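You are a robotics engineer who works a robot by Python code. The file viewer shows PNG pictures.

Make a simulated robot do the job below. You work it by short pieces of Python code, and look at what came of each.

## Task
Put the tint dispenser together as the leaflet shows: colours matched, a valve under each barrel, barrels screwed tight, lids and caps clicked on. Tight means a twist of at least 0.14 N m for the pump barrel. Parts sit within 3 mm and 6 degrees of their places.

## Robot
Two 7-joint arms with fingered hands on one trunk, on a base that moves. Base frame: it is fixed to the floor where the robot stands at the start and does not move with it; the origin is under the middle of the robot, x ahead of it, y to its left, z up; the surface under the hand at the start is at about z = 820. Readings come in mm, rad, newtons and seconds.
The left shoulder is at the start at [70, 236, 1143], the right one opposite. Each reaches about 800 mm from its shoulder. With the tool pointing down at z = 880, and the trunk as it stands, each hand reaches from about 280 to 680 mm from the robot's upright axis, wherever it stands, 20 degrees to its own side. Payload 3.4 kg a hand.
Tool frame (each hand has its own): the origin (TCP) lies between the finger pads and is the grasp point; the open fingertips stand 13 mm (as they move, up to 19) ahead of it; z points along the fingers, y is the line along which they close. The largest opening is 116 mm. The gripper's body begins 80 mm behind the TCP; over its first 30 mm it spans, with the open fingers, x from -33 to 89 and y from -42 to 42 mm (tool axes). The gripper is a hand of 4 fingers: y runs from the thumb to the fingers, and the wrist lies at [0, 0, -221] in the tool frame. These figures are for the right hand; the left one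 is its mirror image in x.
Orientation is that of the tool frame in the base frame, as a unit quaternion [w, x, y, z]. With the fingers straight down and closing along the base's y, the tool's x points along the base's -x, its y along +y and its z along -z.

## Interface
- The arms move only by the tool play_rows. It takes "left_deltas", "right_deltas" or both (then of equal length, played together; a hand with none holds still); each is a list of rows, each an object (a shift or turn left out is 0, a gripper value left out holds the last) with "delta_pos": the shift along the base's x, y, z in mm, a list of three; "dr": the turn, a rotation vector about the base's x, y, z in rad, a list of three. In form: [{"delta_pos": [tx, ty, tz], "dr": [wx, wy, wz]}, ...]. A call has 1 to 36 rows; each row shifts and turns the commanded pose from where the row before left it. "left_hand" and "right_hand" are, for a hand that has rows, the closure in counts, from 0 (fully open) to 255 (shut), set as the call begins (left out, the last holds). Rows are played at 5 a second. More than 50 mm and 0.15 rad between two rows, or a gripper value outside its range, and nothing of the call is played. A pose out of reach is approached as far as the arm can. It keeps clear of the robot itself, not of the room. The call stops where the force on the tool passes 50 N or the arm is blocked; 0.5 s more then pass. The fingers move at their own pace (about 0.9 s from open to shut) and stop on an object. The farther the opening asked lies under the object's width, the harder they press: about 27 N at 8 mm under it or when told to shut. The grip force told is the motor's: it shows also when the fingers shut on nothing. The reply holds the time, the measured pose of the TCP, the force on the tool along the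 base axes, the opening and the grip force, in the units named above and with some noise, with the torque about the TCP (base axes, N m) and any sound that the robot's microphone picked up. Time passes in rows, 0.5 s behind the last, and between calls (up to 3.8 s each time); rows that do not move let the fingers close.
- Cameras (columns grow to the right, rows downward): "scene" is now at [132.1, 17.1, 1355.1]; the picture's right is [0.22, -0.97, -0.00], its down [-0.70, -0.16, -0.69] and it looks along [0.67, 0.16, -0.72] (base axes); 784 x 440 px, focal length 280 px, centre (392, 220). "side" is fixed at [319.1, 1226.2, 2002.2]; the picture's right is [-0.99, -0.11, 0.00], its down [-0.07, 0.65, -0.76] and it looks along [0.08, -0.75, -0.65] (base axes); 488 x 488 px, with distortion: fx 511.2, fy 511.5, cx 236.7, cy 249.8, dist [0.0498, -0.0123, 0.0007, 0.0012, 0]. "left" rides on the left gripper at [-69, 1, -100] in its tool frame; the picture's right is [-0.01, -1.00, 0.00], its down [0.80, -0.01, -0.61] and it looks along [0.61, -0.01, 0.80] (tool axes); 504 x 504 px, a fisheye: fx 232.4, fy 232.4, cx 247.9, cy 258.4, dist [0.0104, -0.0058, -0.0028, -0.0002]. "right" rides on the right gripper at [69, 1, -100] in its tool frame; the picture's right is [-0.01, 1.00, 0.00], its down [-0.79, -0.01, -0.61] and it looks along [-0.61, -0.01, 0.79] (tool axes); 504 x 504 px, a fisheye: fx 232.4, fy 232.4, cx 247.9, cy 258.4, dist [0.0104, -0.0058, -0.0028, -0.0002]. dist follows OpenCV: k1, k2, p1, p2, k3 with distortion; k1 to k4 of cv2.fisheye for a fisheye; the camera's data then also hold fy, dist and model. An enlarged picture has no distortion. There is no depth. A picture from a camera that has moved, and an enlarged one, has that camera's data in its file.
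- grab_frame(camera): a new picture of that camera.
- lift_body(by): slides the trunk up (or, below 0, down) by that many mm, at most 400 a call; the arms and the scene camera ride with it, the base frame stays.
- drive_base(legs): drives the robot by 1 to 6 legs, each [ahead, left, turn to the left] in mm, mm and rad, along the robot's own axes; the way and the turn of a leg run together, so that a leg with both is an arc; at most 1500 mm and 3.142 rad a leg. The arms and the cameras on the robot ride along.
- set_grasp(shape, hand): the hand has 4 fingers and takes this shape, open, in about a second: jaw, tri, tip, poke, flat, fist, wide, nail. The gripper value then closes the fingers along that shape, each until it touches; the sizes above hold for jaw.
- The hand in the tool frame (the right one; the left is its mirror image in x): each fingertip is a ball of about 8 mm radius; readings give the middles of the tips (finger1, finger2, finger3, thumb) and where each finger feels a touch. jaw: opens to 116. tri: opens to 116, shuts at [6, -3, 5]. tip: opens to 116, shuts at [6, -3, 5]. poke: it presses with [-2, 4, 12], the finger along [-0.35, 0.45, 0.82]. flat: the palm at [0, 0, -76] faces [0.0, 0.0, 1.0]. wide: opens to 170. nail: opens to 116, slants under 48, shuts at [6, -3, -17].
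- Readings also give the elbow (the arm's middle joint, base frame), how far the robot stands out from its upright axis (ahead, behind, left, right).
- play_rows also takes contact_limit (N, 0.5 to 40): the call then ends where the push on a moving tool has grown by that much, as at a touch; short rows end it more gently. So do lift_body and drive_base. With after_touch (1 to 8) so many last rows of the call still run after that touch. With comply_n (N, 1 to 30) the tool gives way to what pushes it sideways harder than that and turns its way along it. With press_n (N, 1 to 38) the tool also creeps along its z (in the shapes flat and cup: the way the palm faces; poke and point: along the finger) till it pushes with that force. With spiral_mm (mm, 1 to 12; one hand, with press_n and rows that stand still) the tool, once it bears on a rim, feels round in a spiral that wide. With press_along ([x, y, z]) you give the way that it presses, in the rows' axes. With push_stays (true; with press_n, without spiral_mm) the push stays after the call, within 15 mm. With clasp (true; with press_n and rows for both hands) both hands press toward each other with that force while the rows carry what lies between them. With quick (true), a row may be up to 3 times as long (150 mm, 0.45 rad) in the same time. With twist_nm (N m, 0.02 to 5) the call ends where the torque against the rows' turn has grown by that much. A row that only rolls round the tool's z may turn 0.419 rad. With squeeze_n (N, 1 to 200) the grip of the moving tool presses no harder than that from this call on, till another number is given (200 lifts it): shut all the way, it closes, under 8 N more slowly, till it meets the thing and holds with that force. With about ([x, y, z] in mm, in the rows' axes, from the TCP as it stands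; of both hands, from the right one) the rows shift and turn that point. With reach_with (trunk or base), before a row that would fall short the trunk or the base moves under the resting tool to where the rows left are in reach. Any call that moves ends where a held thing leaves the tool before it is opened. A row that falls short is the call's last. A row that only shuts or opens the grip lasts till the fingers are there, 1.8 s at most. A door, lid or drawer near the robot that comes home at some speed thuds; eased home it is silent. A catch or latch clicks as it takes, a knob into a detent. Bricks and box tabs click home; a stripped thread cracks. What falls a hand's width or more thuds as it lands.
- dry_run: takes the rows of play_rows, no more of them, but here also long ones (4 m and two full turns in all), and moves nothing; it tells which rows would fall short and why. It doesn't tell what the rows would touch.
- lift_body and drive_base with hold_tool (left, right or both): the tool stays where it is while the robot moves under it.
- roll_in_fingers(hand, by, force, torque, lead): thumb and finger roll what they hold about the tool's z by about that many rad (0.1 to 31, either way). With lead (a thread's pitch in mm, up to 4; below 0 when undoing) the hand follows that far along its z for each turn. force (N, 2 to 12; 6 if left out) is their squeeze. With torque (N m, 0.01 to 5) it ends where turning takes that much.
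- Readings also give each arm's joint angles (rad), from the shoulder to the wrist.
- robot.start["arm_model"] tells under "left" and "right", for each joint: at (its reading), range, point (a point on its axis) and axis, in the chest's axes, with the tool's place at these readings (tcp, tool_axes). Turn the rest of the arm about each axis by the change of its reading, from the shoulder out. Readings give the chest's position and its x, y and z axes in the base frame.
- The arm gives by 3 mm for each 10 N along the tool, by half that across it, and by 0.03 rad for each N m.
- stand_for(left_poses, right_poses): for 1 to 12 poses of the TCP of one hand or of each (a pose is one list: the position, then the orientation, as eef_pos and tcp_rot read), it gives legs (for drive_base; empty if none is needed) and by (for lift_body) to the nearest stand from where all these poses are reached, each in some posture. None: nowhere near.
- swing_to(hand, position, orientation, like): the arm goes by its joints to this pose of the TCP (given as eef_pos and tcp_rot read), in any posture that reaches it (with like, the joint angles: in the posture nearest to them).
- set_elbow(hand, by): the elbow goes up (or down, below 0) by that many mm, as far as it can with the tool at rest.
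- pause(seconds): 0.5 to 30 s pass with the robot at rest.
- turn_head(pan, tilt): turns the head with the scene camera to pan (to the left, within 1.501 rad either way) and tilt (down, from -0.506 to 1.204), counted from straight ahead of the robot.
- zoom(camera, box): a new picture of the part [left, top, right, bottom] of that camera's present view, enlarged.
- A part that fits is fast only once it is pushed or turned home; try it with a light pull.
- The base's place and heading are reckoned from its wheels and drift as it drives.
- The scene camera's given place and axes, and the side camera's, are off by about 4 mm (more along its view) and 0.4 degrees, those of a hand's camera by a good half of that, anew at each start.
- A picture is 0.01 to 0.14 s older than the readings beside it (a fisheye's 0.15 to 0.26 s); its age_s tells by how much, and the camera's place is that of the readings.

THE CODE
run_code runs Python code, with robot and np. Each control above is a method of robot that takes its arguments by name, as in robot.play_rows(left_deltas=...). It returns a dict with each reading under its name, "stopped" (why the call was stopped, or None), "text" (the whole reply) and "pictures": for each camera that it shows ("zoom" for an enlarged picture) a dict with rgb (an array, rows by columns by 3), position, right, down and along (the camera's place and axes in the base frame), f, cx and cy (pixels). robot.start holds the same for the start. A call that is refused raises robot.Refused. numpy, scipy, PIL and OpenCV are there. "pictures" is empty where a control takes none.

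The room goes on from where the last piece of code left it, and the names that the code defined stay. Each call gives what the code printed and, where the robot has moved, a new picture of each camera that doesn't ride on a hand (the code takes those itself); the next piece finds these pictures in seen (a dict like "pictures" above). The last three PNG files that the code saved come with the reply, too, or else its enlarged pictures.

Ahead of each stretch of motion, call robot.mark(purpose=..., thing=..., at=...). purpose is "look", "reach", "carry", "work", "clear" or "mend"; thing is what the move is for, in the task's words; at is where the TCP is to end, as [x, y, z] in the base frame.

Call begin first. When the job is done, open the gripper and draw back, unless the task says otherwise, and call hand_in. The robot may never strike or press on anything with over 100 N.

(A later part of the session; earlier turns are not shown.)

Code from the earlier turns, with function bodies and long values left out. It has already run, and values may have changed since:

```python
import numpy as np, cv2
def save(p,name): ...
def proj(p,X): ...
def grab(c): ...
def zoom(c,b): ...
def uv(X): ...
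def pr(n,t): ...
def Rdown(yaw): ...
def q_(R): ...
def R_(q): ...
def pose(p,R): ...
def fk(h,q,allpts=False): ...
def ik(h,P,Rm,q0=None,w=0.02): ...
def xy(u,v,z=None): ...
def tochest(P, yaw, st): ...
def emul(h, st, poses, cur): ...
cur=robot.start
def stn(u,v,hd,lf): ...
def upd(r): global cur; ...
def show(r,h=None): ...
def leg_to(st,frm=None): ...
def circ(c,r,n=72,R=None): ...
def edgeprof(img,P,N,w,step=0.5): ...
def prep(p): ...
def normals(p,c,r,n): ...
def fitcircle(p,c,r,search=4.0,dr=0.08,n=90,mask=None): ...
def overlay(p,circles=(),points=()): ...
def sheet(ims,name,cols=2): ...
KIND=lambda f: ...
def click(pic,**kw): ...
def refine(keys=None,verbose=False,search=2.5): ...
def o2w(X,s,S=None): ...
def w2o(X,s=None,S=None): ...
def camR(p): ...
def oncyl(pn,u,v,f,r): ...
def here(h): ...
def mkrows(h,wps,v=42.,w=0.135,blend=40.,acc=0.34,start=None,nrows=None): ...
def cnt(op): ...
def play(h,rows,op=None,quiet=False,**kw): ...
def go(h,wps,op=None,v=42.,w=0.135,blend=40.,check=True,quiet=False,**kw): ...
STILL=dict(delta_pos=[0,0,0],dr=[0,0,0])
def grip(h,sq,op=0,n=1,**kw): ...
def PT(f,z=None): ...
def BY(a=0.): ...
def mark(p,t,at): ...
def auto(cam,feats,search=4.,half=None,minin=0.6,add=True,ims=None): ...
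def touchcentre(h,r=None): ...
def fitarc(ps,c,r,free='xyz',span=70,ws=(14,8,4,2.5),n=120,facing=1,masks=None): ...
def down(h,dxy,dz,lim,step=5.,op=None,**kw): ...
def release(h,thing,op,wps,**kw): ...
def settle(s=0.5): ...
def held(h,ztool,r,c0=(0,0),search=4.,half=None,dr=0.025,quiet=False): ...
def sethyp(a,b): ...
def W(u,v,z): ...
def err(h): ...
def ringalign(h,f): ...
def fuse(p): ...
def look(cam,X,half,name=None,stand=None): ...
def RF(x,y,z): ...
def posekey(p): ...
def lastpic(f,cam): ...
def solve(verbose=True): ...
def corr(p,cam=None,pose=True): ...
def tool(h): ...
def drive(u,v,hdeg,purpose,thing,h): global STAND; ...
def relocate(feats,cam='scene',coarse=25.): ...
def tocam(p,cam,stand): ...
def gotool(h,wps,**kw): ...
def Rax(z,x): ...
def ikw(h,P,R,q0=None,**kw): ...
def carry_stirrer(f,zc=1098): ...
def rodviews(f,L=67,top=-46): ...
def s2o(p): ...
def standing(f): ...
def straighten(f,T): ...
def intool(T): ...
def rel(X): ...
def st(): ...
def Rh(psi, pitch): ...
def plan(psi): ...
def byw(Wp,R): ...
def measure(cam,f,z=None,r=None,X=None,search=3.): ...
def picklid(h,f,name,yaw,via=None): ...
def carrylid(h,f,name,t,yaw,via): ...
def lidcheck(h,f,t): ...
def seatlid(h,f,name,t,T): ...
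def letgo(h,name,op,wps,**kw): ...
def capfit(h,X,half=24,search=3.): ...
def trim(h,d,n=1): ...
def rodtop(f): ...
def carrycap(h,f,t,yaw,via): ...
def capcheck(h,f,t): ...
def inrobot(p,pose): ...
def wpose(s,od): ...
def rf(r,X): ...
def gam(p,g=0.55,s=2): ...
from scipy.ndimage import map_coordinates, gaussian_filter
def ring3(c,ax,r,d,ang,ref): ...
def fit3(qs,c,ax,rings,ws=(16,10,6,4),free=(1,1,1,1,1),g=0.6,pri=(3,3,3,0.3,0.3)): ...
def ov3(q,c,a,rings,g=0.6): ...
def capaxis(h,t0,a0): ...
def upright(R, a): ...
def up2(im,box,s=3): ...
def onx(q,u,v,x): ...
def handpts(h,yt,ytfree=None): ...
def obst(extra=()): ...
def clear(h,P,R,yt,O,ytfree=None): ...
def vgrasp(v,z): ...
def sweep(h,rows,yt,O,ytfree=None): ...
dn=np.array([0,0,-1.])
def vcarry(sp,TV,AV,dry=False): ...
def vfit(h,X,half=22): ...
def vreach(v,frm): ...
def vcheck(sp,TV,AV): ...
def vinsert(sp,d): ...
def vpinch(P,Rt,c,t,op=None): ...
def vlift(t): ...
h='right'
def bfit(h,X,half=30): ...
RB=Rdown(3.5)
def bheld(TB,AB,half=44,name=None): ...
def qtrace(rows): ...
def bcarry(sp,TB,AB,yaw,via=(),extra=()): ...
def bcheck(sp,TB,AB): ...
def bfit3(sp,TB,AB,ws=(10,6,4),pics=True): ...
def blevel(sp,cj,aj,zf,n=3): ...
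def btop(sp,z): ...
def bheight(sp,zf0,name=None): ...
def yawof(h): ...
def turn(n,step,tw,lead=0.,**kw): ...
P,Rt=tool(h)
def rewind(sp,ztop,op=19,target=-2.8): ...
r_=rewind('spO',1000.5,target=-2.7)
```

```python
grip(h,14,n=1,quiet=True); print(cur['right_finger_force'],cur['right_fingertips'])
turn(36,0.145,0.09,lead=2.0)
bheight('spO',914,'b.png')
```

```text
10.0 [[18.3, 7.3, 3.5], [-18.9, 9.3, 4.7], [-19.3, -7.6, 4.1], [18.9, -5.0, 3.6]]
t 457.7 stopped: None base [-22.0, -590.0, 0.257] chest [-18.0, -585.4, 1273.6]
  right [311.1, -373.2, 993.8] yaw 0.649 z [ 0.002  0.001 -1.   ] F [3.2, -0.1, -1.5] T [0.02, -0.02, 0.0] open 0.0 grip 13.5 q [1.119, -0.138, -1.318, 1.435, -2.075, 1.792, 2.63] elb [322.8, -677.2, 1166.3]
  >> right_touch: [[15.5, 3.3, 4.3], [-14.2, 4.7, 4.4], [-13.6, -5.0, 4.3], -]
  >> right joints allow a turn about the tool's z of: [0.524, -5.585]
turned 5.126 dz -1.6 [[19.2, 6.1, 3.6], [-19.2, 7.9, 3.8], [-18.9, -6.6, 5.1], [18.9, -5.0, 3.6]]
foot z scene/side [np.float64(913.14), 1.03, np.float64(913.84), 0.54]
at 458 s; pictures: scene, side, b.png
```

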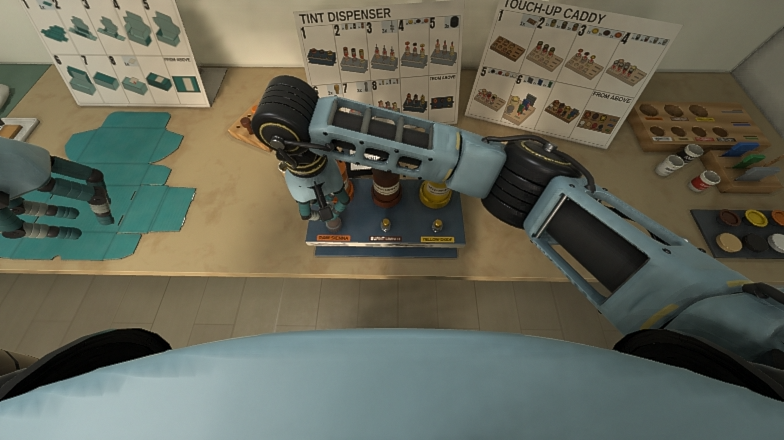

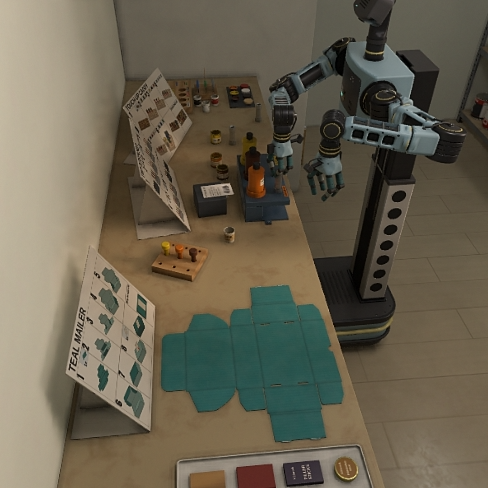

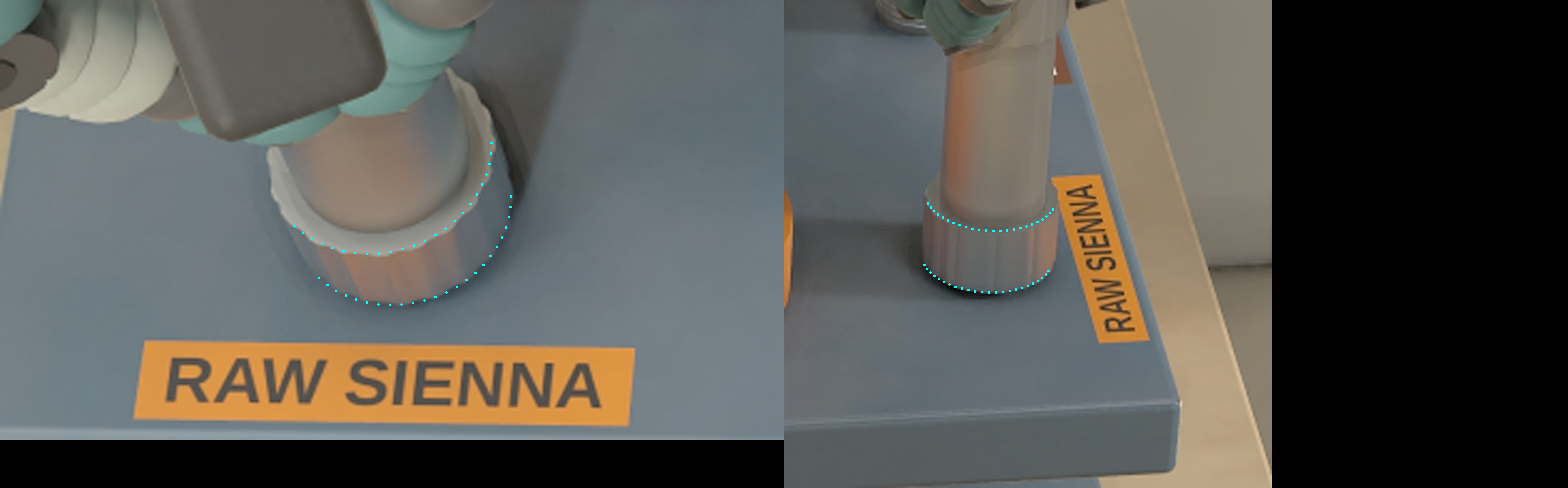

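```python
r_=rewind('spO',999.0,target=-2.8)
if r_ and np.hypot(*r_[0][:2])<1.8:
    grip(h,14,n=1,quiet=True); print(cur['right_finger_force'],cur['right_fingertips'])
    turn(36,0.13,0.08,lead=2.0)
    bheight('spO',912.5,'b.png')
```

```text
19 every row is in reach clear 4.9 [-0.8 -0.4  1.4]
t 462.7 stopped: None base [-22.1, -590.0, 0.257] chest [-18.8, -586.6, 1273.7]
  right [309.1, -372.0, 997.5] yaw -0.204 z [ 0.002  0.004 -1.   ] F [0.0, -0.7, 0.2] T [-0.01, 0.0, -0.02] open 19.6 grip 0.1 q [1.456, -0.103, -1.628, 1.445, -1.684, 1.506, -2.702] elb [347.8, -679.7, 1239.8]
  >> right joints allow a turn about the tool's z of: [5.934, -0.175]
top in tool [-1.43  1.28 -1.9 ] 0.54 seen - model [-0.4  1.   0. ] tool - axis [-2.   0.1 -1.9]
at 463 s; pictures: scene, side, 1561_zoom.png
```

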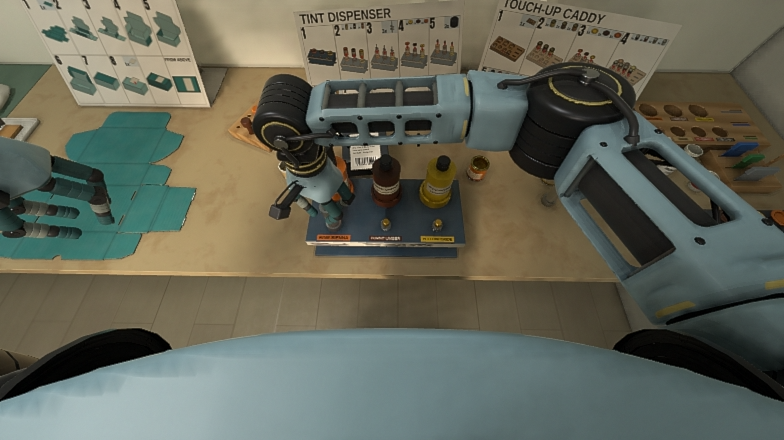

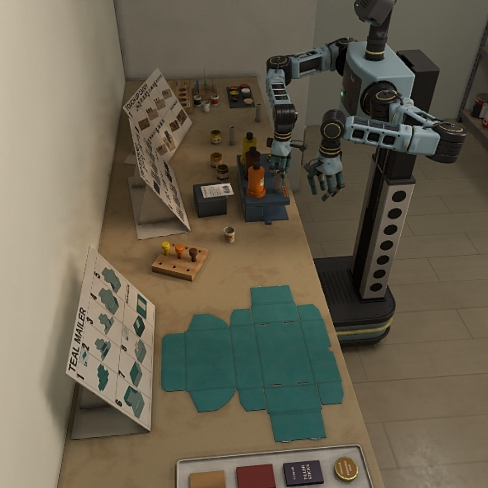

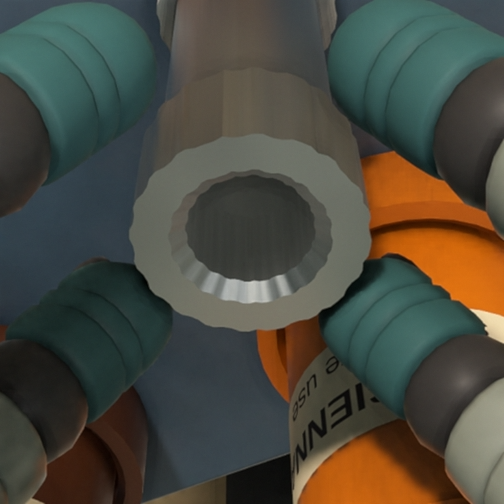

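```python
def regrip(r_,sq=14,dz=0.):
    t,_,P,Rt=r_; d=Rt.apply([t[0],t[1],0]); d[2]=dz
    play(h,[dict(delta_pos=d.tolist(),dr=[0,0,0]),STILL],0,squeeze_n=sq,quiet=True); print('grip',cur['right_finger_force'],cur['right_wrist_force'],cur['right_wrist_torque'],cur['right_fingertips'])
regrip(r_,dz=-1.0)
turn(36,0.13,0.08,lead=2.0)
bheight('spO',912.5,'b.png')
```

```text
grip 6.9 [0.7, 0.1, 1.9] [-0.02, 0.01, 0.03] [[19.0, 11.3, 4.6], [-19.3, 10.0, 6.1], [-19.4, -12.7, 5.1], [18.3, -8.2, 5.8]]
t 471.6 stopped: None base [-22.1, -590.0, 0.257] chest [-20.5, -585.4, 1276.1]
  right [311.1, -374.3, 995.1] yaw 1.399 z [-0.006  0.    -1.   ] F [-4.4, -1.0, -1.5] T [0.07, 0.01, 0.01] open 0.3 grip 13.6 q [1.194, -0.122, -1.393, 1.422, -1.976, 1.721, 1.904] elb [331.9, -679.5, 1181.7]
  >> right_touch: [[15.2, 3.6, 3.1], [-15.1, 2.7, 4.3], [-15.4, -3.4, 3.1], [16.2, -1.9, 0.3]]
  >> right joints allow a turn about the tool's z of: [1.222, -4.887]
turned 4.613 dz -2.4 [[18.9, 5.1, 3.8], [-18.9, 5.9, 4.0], [-19.1, -5.6, 3.1], [19.6, -2.3, 2.2]]
foot z scene/side [np.float64(911.84), 1.15, np.float64(912.47), 0.51]
at 472 s; pictures: scene, side, b.png
```

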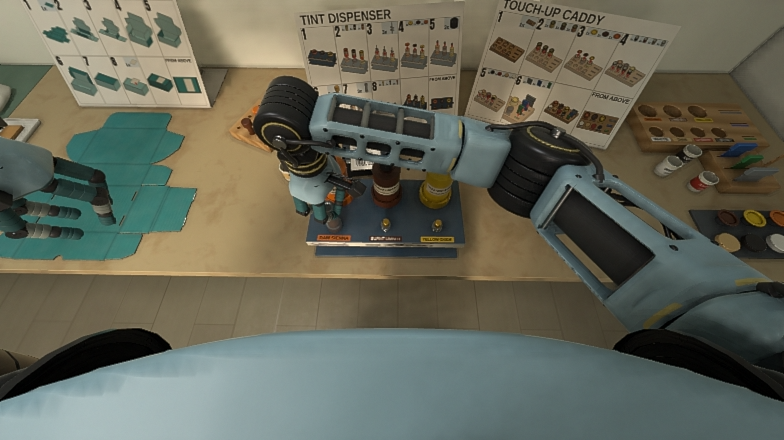

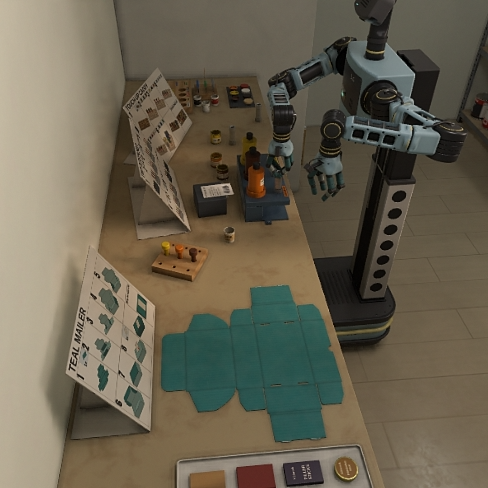

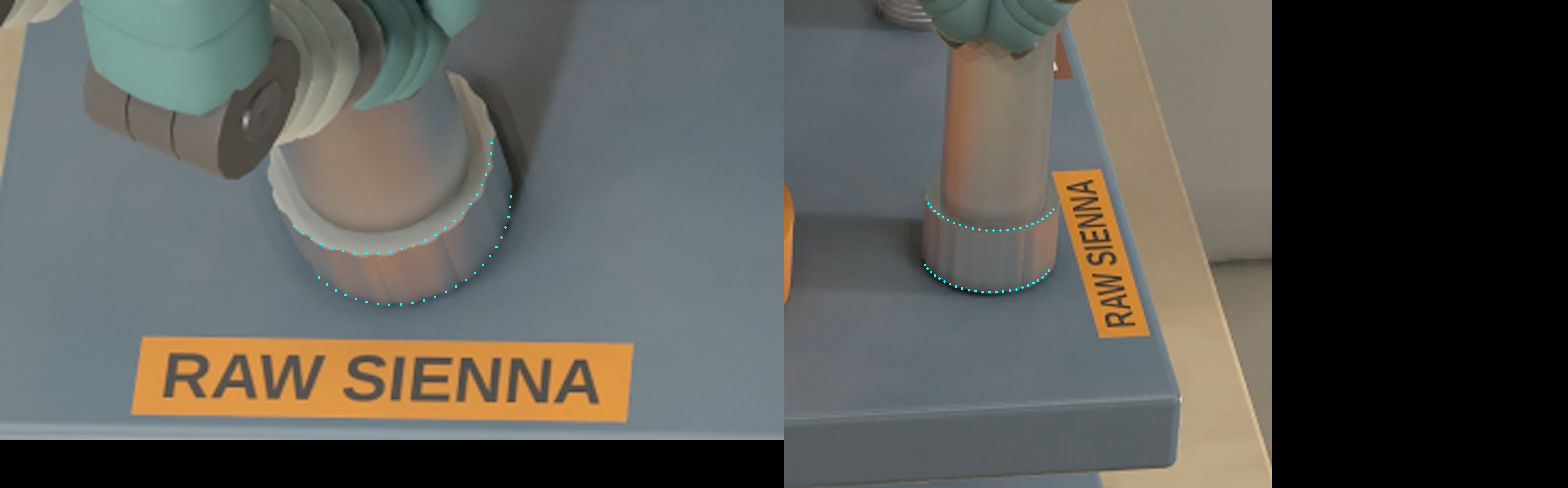

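```python
turn(9,0.11,0.08,lead=2.0)
bheight('spO',912)
```

```text
t 473.9 stopped: None base [-22.0, -590.0, 0.257] chest [-19.4, -583.6, 1272.8]
  right [311.6, -372.1, 995.2] yaw 0.407 z [-0.003  0.005 -1.   ] F [-1.1, 2.4, 0.7] T [0.03, -0.01, 0.01] open 0.3 grip 13.9 q [1.103, -0.141, -1.299, 1.429, -2.091, 1.801, 2.857] elb [323.9, -676.6, 1158.8]
  >> right_touch: [[16.1, 2.5, 3.2], [-15.2, 2.1, 2.9], [-14.8, -4.1, 4.0], -]
  >> right joints allow a turn about the tool's z of: [0.349, -5.934]
turned 0.953 dz 0.1 [[18.9, 5.1, 3.8], [-18.8, 6.2, 2.6], [-19.9, -5.2, 2.7], [19.6, -2.3, 2.2]]
foot z scene/side [np.float64(911.18), 1.26, np.float64(912.13), 0.65]
at 474 s; pictures: scene, side, 1572_zoom.png, 1574_zoom.png
```

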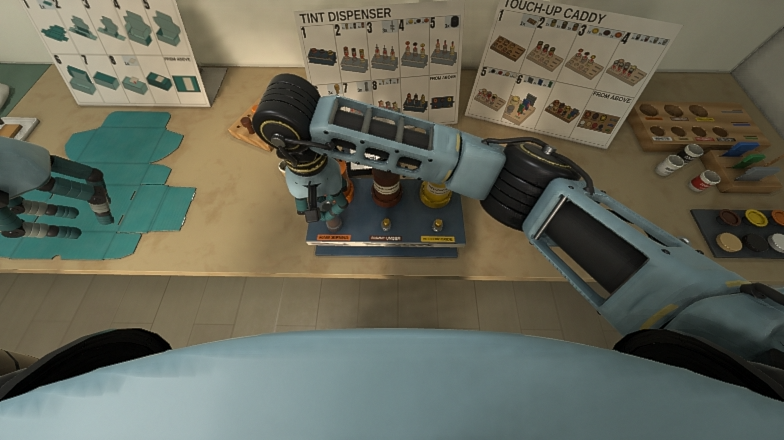

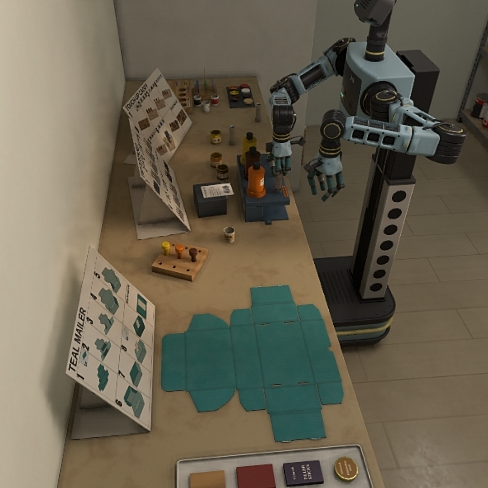

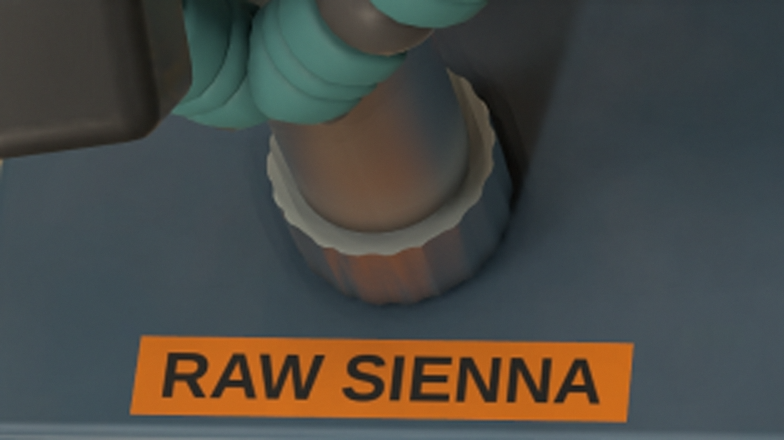

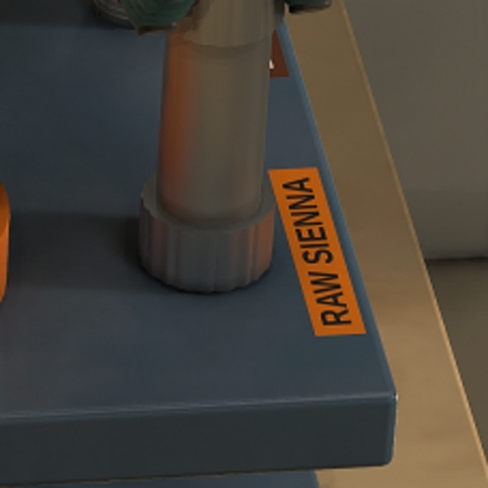

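```python
r_=rewind('spO',997.2,target=-1.3)
if r_ and np.hypot(*r_[0][:2])<2.6:
    regrip(r_,dz=-0.5)
    turn(36,0.105,0.08,lead=2.0)
    bheight('spO',911.5,'b.png')
```

```text
15 every row is in reach clear 3.8 [-1.3 -1.3 -0.4]
at 474 s; pictures: scene, side
```

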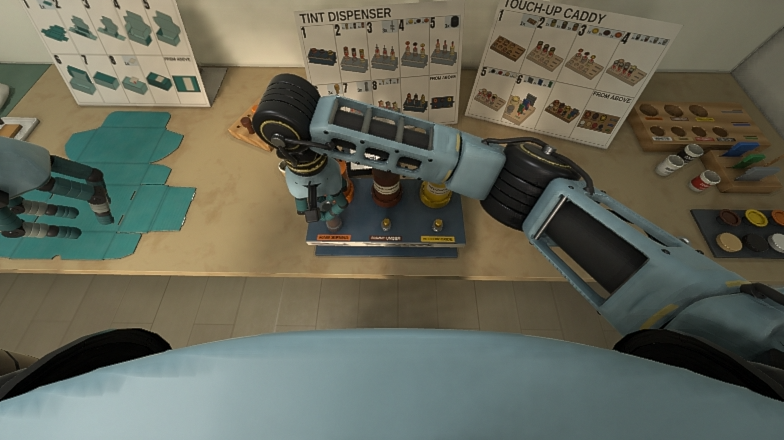

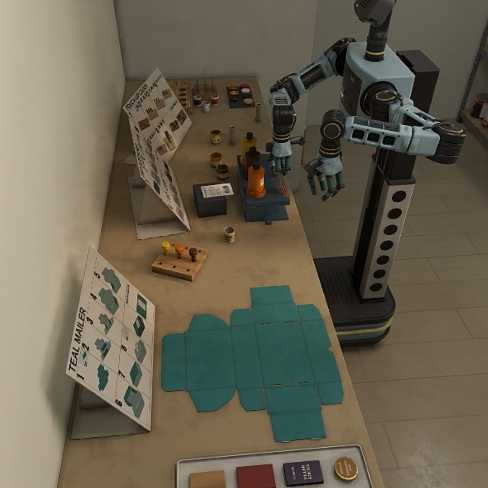

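```python
def rewind(sp,ztop,op=19,target=-2.8,zhi=1002.):
    S=PT(sp); P,Rt=tool(h); P0,R0=here(h); ang=cur[h+'_joint angles'][6]-target
    G=np.r_[S[:2],ztop-3.5]; Hh=np.r_[S[:2],max(zhi,G[2])]; dP=Hh-P; dP[:2]*=0.5; lev=np.cross(Rt.apply([0,0,1]),dn)*0.5
    n=int(np.ceil(ang/0.38))+1; wts=np.r_[0.5,np.ones(n-2),0.5]; wts/=wts.sum()
    rows=[dict(delta_pos=[0,0,0.5],dr=[0,0,0]),dict(delta_pos=(dP-[0,0,0.5]).tolist(),dr=lev.tolist())]+[dict(delta_pos=[0,0,0],dr=[0,0,float(ang*w_)]) for w_ in wts]+[dict(delta_pos=(G-Hh).tolist(),dr=[0,0,0])]
    tx=robot.dry_run(right_deltas=rows)['text']; cl=min(clear(h,Hh,Rdown(y),op/2+8,obst())[0] for y in np.arange(0,3.2,0.1)); cl2=clear(h,G,Rdown(yawof(h)+ang),op/2+8,obst())[0]
    print(len(rows),tx[:120].split('\n')[0],'clear',cl,cl2,dP.round(1))
    if not tx.startswith('every row') or cl<4 or cl2<3: return None
    mark('work','barrel',G); play(h,rows,op,quiet=True); print(cur['stopped'],cur[h+'_eef_pos'],cur[h+'_joint angles'],cur[h+'_elbow']); return btop(sp,ztop)
r_=rewind('spO',997.2,target=-1.1)
if r_ and np.hypot(*r_[0][:2])<2.6:
    regrip(r_)
    turn(36,0.105,0.08,lead=2.0)
    bheight('spO',911.5,'b.png')
```

```text
15 every row is in reach clear 8.8 3.9 [-0.6 -0.6  7.4]
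None [310.5, -373.0, 996.1] [1.396, -0.112, -1.581, 1.422, -1.745, 1.56, -1.004] [345.5, -676.9, 1224.8]
top in tool [ 1.1   1.74 -1.47] 0.63 seen - model [0.2 0.6 0. ] tool - axis [-1.8  0.1 -1.5]
grip 13.4 [0.4, 0.1, 0.3] [-0.02, 0.02, -0.01] [[18.6, 9.5, 4.7], [-19.6, 9.4, 4.5], [-19.0, -10.9, 5.4], [19.2, -8.7, 3.5]]
t 483.7 stopped: stopped in row 21 (right hand): the torque grew by the amount asked; the commanded pose is now the measured one base [-22.0, -590.0, 0.257] chest [-19.0, -586.4, 1273.2]
  right [310.9, -373.0, 993.4] yaw 2.416 z [-0.01  -0.005 -1.   ] F [-1.3, -1.7, -0.2] T [0.0, 0.0, -0.07] open 1.6 grip 14.1 q [1.311, -0.112, -1.496, 1.415, -1.836, 1.634, 0.916] elb [343.3, -676.9, 1204.1]
  >> right_touch: [[14.0, 4.3, 2.9], [-14.4, 3.4, 1.9], [-14.5, -3.7, 2.7], [14.8, -1.9, 2.2]]
  >> right joints allow a turn about the tool's z of: [2.269, -3.84]
  >> stopped in row 21 (right hand): the torque grew by the amount asked; the commanded pose is now the measured one
turned 1.925 dz -1.1 [[18.7, 6.4, 3.5], [-19.1, 5.5, 2.4], [-18.5, -5.3, 3.4], [20.3, -3.3, 1.3]]
foot z scene/side [np.float64(910.2), 0.73, np.float64(910.7), 0.64]
at 484 s; pictures: scene, side, b.png
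```

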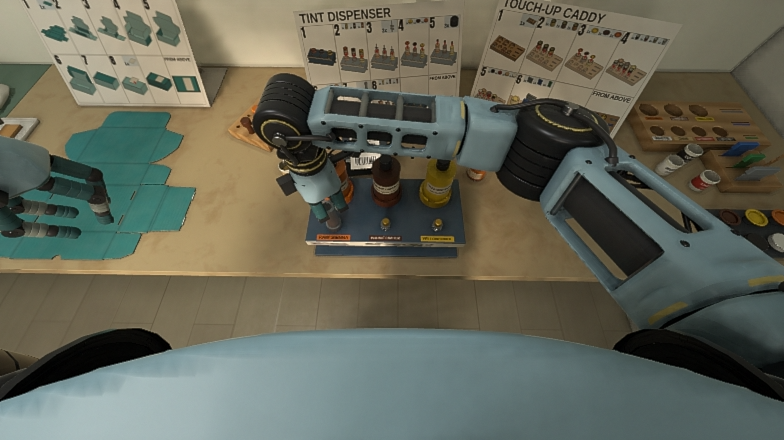

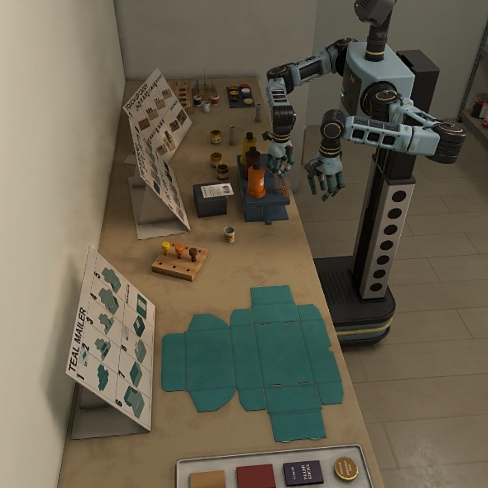

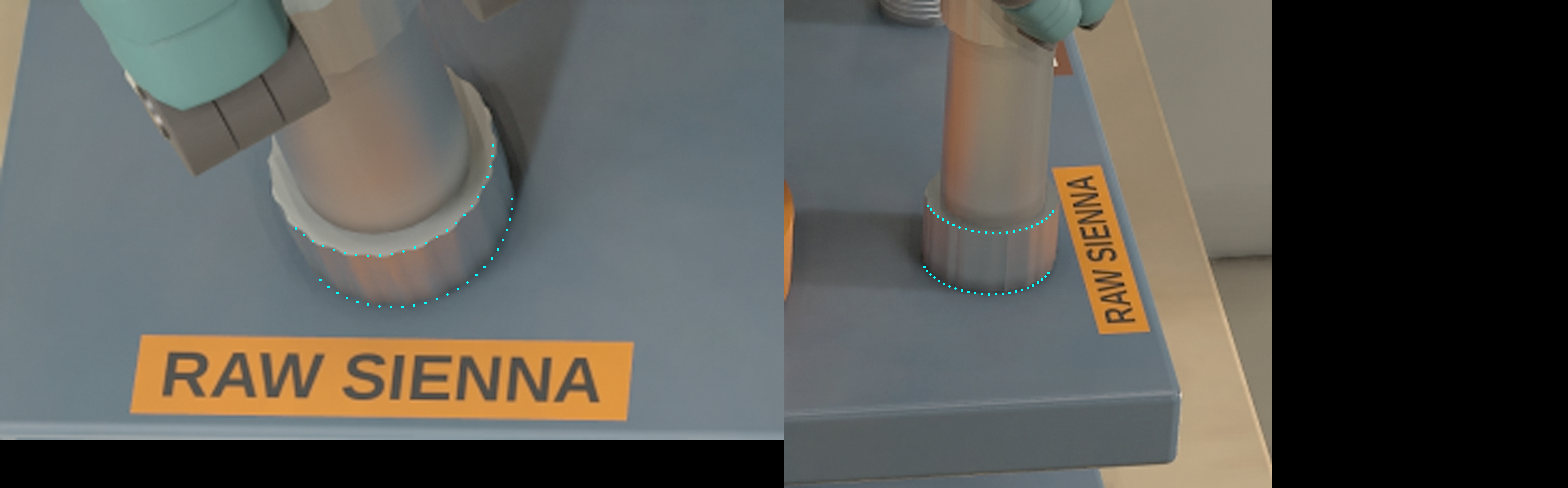

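```python
turn(14,0.03,0.24)
```

```text
t 487.7 stopped: stopped in row 9 (right hand): the torque grew by the amount asked; the commanded pose is now the measured one base [-22.0, -590.0, 0.257] chest [-18.9, -586.3, 1273.1]
  right [310.8, -373.1, 993.2] yaw 2.190 z [-0.01  -0.006 -1.   ] F [-0.5, -1.1, -0.1] T [0.03, -0.03, 0.16] open 2.3 grip 14.6 q [1.299, -0.112, -1.485, 1.415, -1.847, 1.642, 1.138] elb [343.3, -679.1, 1202.9]
  >> right_touch: [[13.5, 5.0, 3.0], [-13.9, 2.6, 2.7], [-13.8, -4.6, 2.5], [15.2, -1.8, 2.5]]
  >> right joints allow a turn about the tool's z of: [1.92, -4.014]
  >> stopped in row 9 (right hand): the torque grew by the amount asked; the commanded pose is now the measured one
turned 0.222 dz -0.2 [[19.1, 5.2, 2.0], [-19.1, 4.6, 3.4], [-19.2, -3.8, 3.5], [19.6, -4.0, 1.8]]
at 488 s; pictures: scene, side
```

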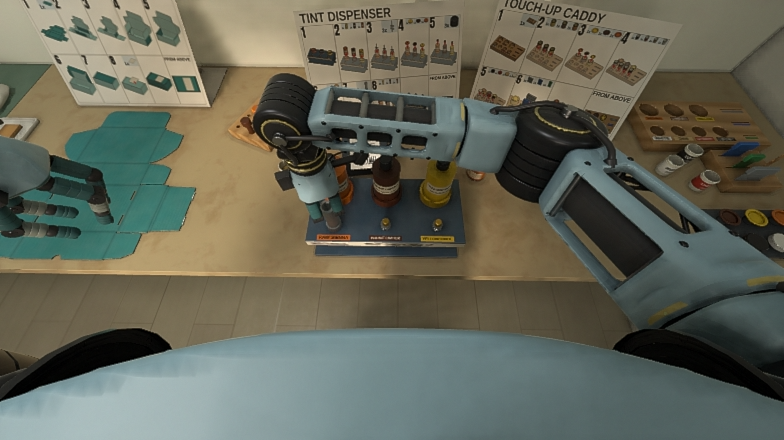

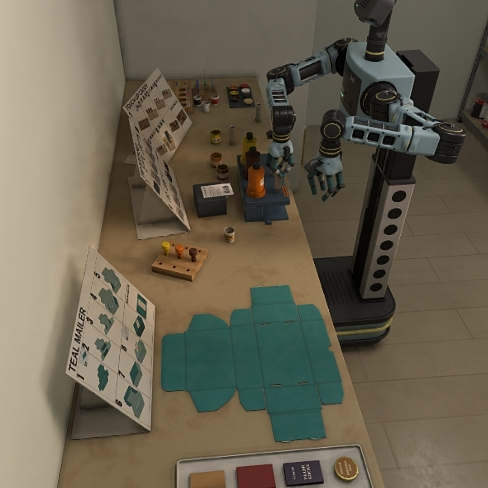

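```python
turn(14,0.015,0.08)
bheight('spO',911,'b.png')
```

```text
t 490.9 stopped: stopped in row 11 (right hand): the torque grew by the amount asked; the commanded pose is now the measured one base [-22.0, -590.0, 0.257] chest [-18.9, -586.3, 1273.1]
  right [310.8, -373.1, 993.1] yaw 2.076 z [-0.013 -0.006 -1.   ] F [-0.1, 0.0, -0.3] T [0.0, 0.04, 0.12] open 2.0 grip 13.5 q [1.293, -0.113, -1.478, 1.414, -1.852, 1.648, 1.251] elb [342.9, -679.7, 1201.9]
  >> right_touch: [[14.0, 3.8, 3.9], [-13.8, 3.4, 2.2], [-13.8, -4.0, 4.1], [15.3, -1.8, 1.7]]
  >> right joints allow a turn about the tool's z of: [1.92, -4.189]
  >> stopped in row 11 (right hand): the torque grew by the amount asked; the commanded pose is now the measured one
turned 0.113 dz -0.1 [[19.1, 5.2, 2.0], [-19.1, 4.6, 3.4], [-19.2, -3.8, 3.5], [19.6, -4.0, 1.8]]
foot z scene/side [np.float64(909.93), 0.58, np.float64(910.68), 0.53]
at 491 s; pictures: scene, side, b.png
```

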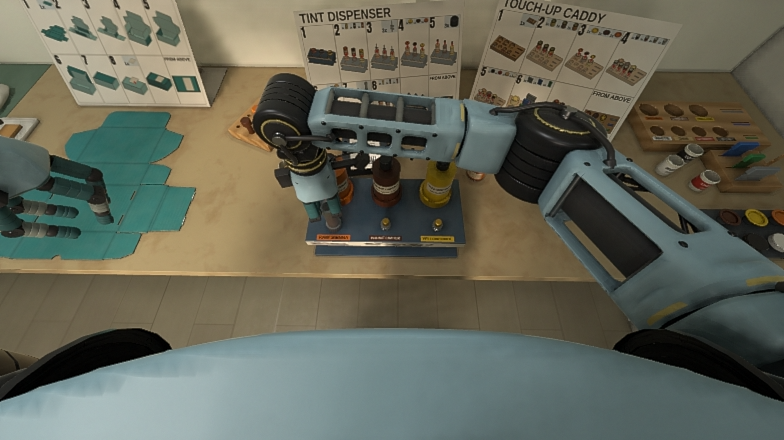

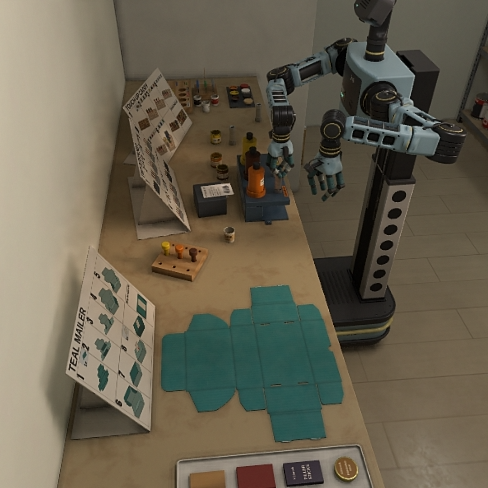

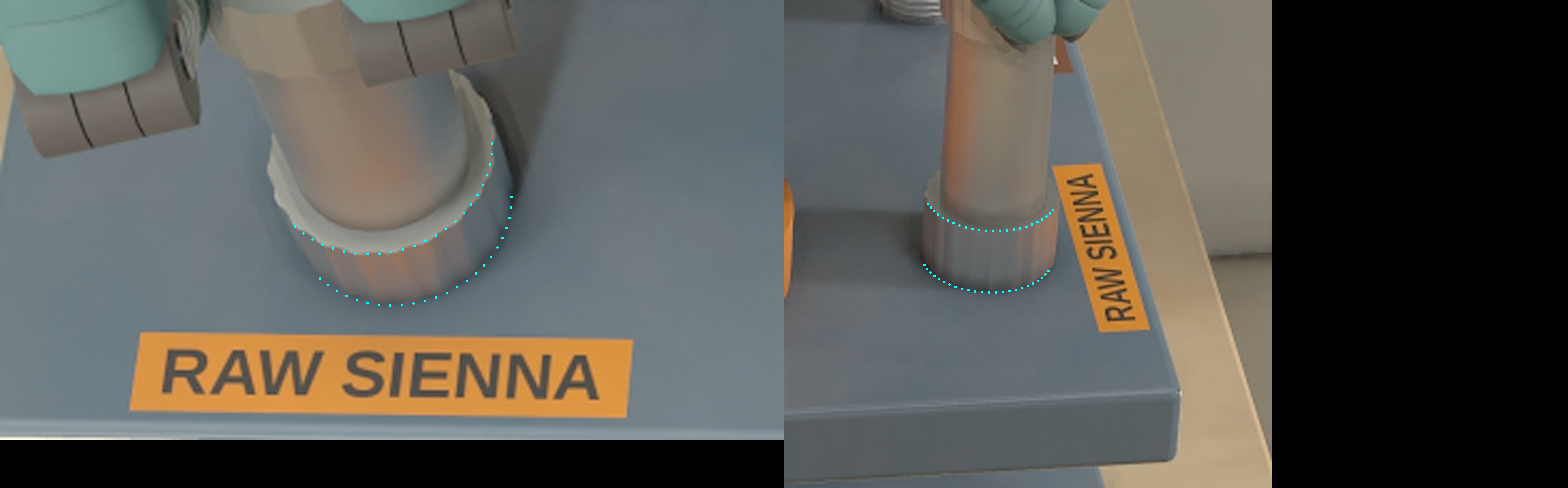

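```python
def knurl(sp,zfoot):
    X=PT(sp,zfoot+17.5); q=corr(look('scene',X,24)); img=gaussian_filter((q['rgb']/255.)**0.6,(1,1,0)).mean(-1)
    ref=q['position']-X; a0=np.arctan2(ref[1],ref[0]); ang=a0+np.radians(np.arange(-85,85,0.5)); rs=np.arange(14.3,17.3,0.05)
    Pp=np.array([proj(q,X+np.c_[r*np.cos(ang),r*np.sin(ang),0*ang]) for r in rs]); pr=map_coordinates(img,[Pp[...,1],Pp[...,0]],order=1); g=-np.gradient(pr,axis=0)
    e=rs[g.argmax(0)]; e=e-np.polyval(np.polyfit(ang-a0,e,3),ang-a0)
    best=max(range(12,40),key=lambda n:abs((e*np.exp(-1j*n*ang)).mean())); c=(e*np.exp(-1j*best*ang)).mean(); return best,round(abs(c),3),round(float(-np.angle(c)/best),4)
k0=knurl('spO',910.7); print(k0)
turn(5,0.028,0.2); k1=knurl('spO',910.7); print(k1)
```

```text
(21, np.float64(0.095), -0.0084)
t 491.9 stopped: stopped in row 3 (right hand): the torque grew by the amount asked; the commanded pose is now the measured one base [-22.1, -590.0, 0.257] chest [-18.9, -586.3, 1273.1]
  right [310.7, -373.1, 993.1] yaw 2.055 z [-0.013 -0.006 -1.   ] F [-0.2, -1.0, 0.9] T [0.03, -0.02, 0.18] open 2.0 grip 14.6 q [1.292, -0.113, -1.478, 1.412, -1.852, 1.649, 1.271] elb [342.9, -679.7, 1201.9]
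  >> right_touch: [[14.7, 4.0, 4.9], [-13.8, 2.5, 3.2], [-14.3, -4.4, 6.0], [15.1, -2.8, 1.6]]
  >> right joints allow a turn about the tool's z of: [1.745, -4.189]
  >> stopped in row 3 (right hand): the torque grew by the amount asked; the commanded pose is now the measured one
turned 0.02 dz 0.0 [[19.3, 3.7, 1.9], [-19.1, 4.6, 3.4], [-19.2, -3.8, 3.5], [19.6, -4.0, 1.8]]
(21, np.float64(0.093), -0.0075)
at 492 s; pictures: scene, side, 1601_zoom.png, 1604_zoom.png
```

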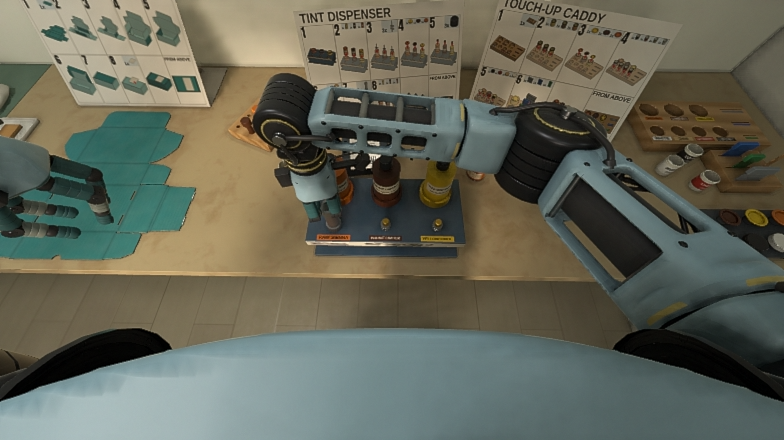

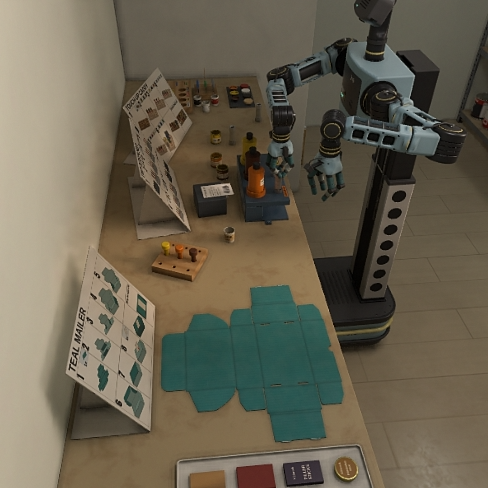

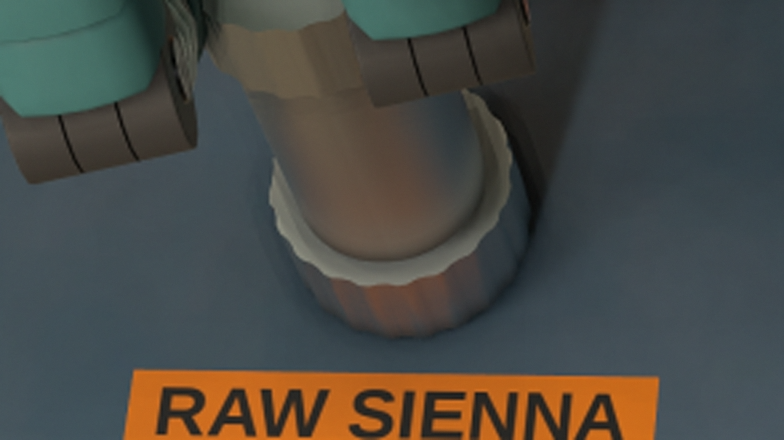

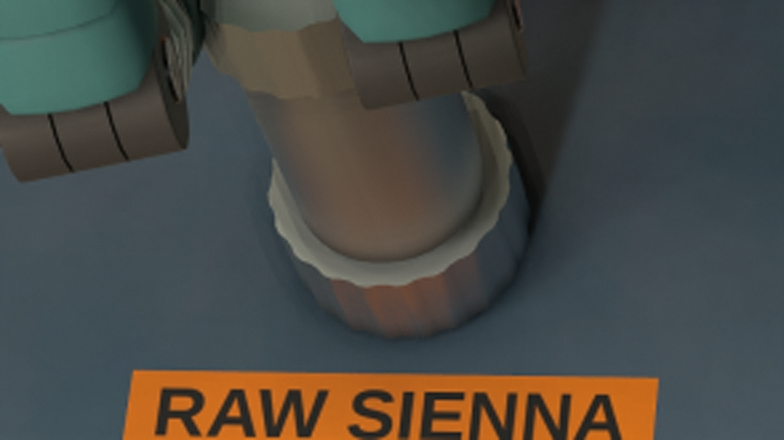

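```python
MOUNT=[('barO',PT('spO')[:2],15,911,996.5)]
def breach(b,op0=20):
    P,R0=here(h); dd=tool(h)[0]-P; Hv=PT(b,919.)-dd; y0=yawof(h); dy=3.5-y0
    # choose the turn that leaves the wrist wound back
    q7=cur[h+'_joint angles'][6]
    print('q7',q7,'yaw',y0,'dy',dy)
    Rm=lambda f: Rdown(y0+dy*f)
    wps=[(P+[0,0,1.],R0,0),(np.r_[P[:2],1046],Rm(0.03),25),(W(255,-740,1046),Rm(0.5),70),(Hv+[0,0,55],RB,40),(Hv,RB)]
    rows=[STILL]+mkrows(h,wps,v=42,w=0.14); tx=robot.dry_run(right_deltas=rows)['text']
    sw=sweep(h,rows,op0/2+8,obst([(f,PT(f)[:2],16,820,906) for f in REST if f!=b])); print(len(rows),tx[:150].split('\n')[0],min(sw),sw[:3],qtrace(rows))
    if not tx.startswith('every row') or min(sw)[0]<3: return
    mark('reach','barrel',PT(b,901.5)); play(h,rows,op0,quiet=True); settle(); show(cur,h)
    P,Rt=tool(h); c,rr,inl,q=bfit(h,PT(b)); t=Rt.inv().apply(c-P); print(P,(c-PT(b)).round(1),round(rr,2),round(inl,2),'in tool',t.round(2))
    overlay(q,[(c,rr)]).resize((1008,1008)).save('a.png'); return P,Rt,c,t
REST=['bar2','bar3']
r_=breach('bar2')
bheight('spO',911,'b.png'); print(knurl('spO',910.7))
```

```text
q7 1.271 yaw 2.0549274051633946 dy 1.4450725948366054
19 every row is in reach (3.8, 'canO') [(3.8, 'canO'), (10.1, 'capO'), (25.8, 'capO')] [ 1.13  1.12 -1.39  1.42 -1.73  1.33 -1.38]
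t 498.2 stopped: None base [-22.0, -590.0, 0.257] chest [-19.3, -587.4, 1272.4]
  right [557.8, -862.2, 918.3] yaw -2.800 z [ 0.    -0.002 -1.   ] F [0.1, -0.6, 0.0] T [0.02, 0.02, 0.0] open 19.7 grip 0.1 q [1.1, 1.121, -1.344, 1.428, -1.745, 1.344, -1.358] elb [289.2, -994.2, 1211.2]
  >> left_mean force: [0.35, 0.01, 0.12]
  >> right_mean force: [0.11, -0.05, 0.12]
[ 556.85509789 -861.89706136  917.93437722] [-1.   0.6  0. ] 14.85 0.48 in tool [-0.14 -1.17 11.89]
foot z scene/side [np.float64(909.99), 0.68, np.float64(910.63), 0.53]
(20, np.float64(0.099), 0.1321)
at 498 s; pictures: scene, side, a.png, b.png
```

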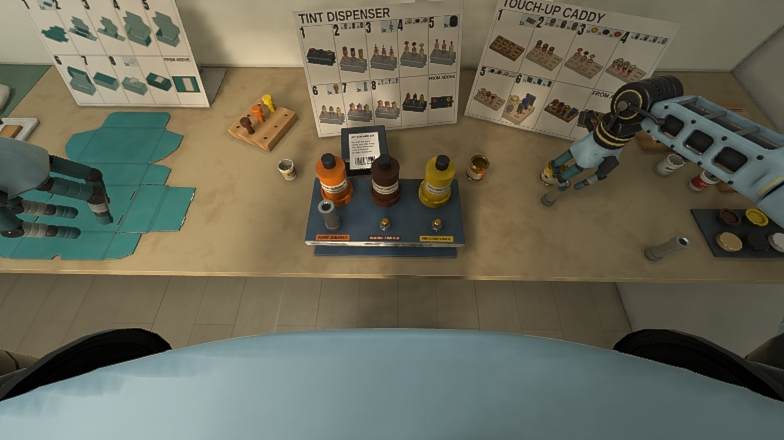

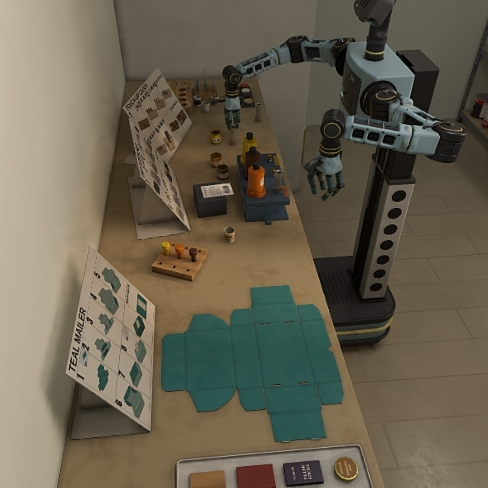

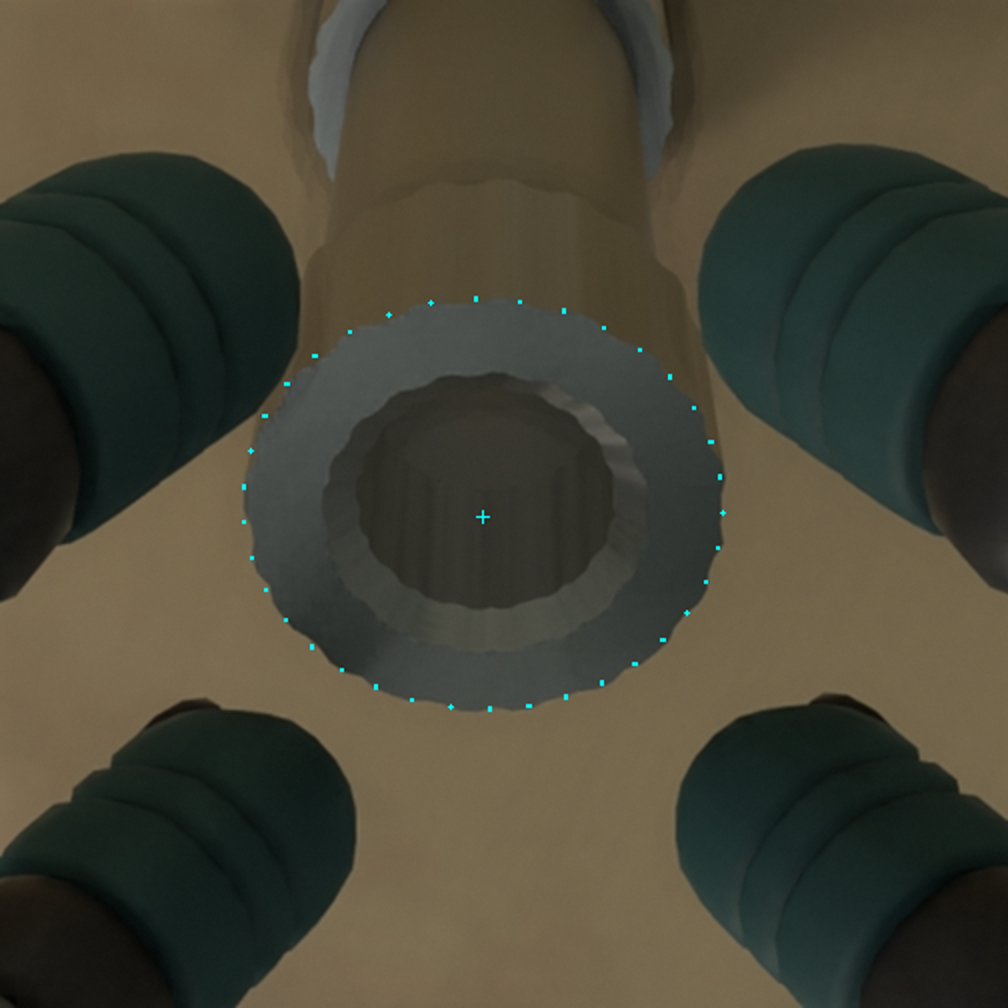

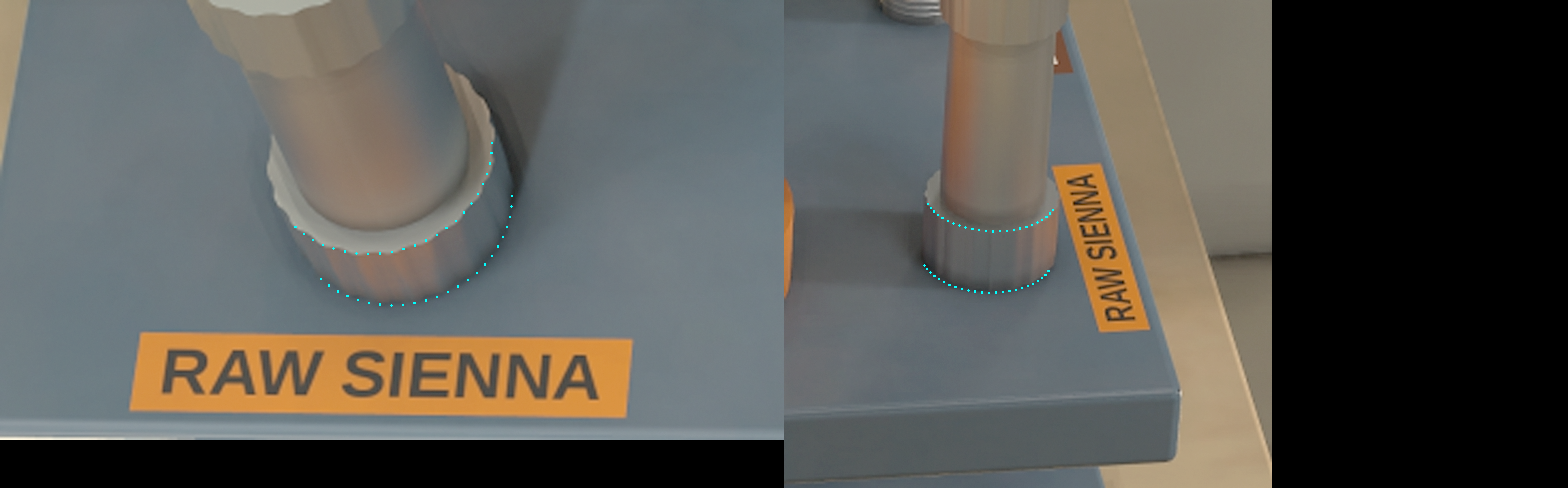

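```python
def bgrasp(P,Rt,c,t):
    d=Rt.apply([t[0],t[1],0]); down(h,d[:2],901.5-P[2],4,step=6,op=28,quiet=True); print(cur['stopped'],cur[h+'_eef_pos'])
    P,Rt=tool(h); c,rr,inl,q=bfit(h,c); t=Rt.inv().apply(c-P); print('in tool',t.round(2),round(rr,2))
    if np.hypot(*t[:2])>1.8: return None
    play(h,[STILL]*2,1.8,squeeze_n=11); print(cur['right_fingertips'])
    return bheld(t,np.array([0,0,1.]),name='a.png')[:2]
g_=bgrasp(*r_)
```

```text
None [558.8, -860.4, 901.0]
in tool [-0.48 -0.26 -4.11] 14.84
t 501.1 stopped: None base [-22.1, -590.0, 0.257] chest [-19.0, -587.5, 1272.4]
  right [558.0, -861.2, 902.0] yaw -2.800 z [ 0.    -0.002 -1.   ] F [-0.1, -0.2, -1.1] T [0.01, 0.0, -0.03] open 0.0 grip 10.8 q [1.075, 1.1, -1.353, 1.398, -1.754, 1.309, -1.361] elb [292.3, -989.7, 1204.6]
  >> left_mean force: [0.1, -0.03, -0.02]
  >> right_mean force: [0.04, 0.07, 0.12]
  >> right_touch: [[14.9, 5.0, 3.1], [-14.2, 6.9, 4.7], [-13.9, -4.3, 5.0], -]
  >> right joints allow a turn about the tool's z of: [4.363, -1.571]
[[18.8, 7.9, 3.9], [-19.0, 10.9, 4.3], [-18.8, -5.6, 5.0], [19.4, -3.2, 3.4]]
barrel [-0.4   0.67 -4.12] [0.003 0.009 1.   ] 0.47 axis in room [ 0.007 -0.009 -1.   ] foot [-0.1  1.4 81.4]
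at 501 s; pictures: scene, side, a.png
```

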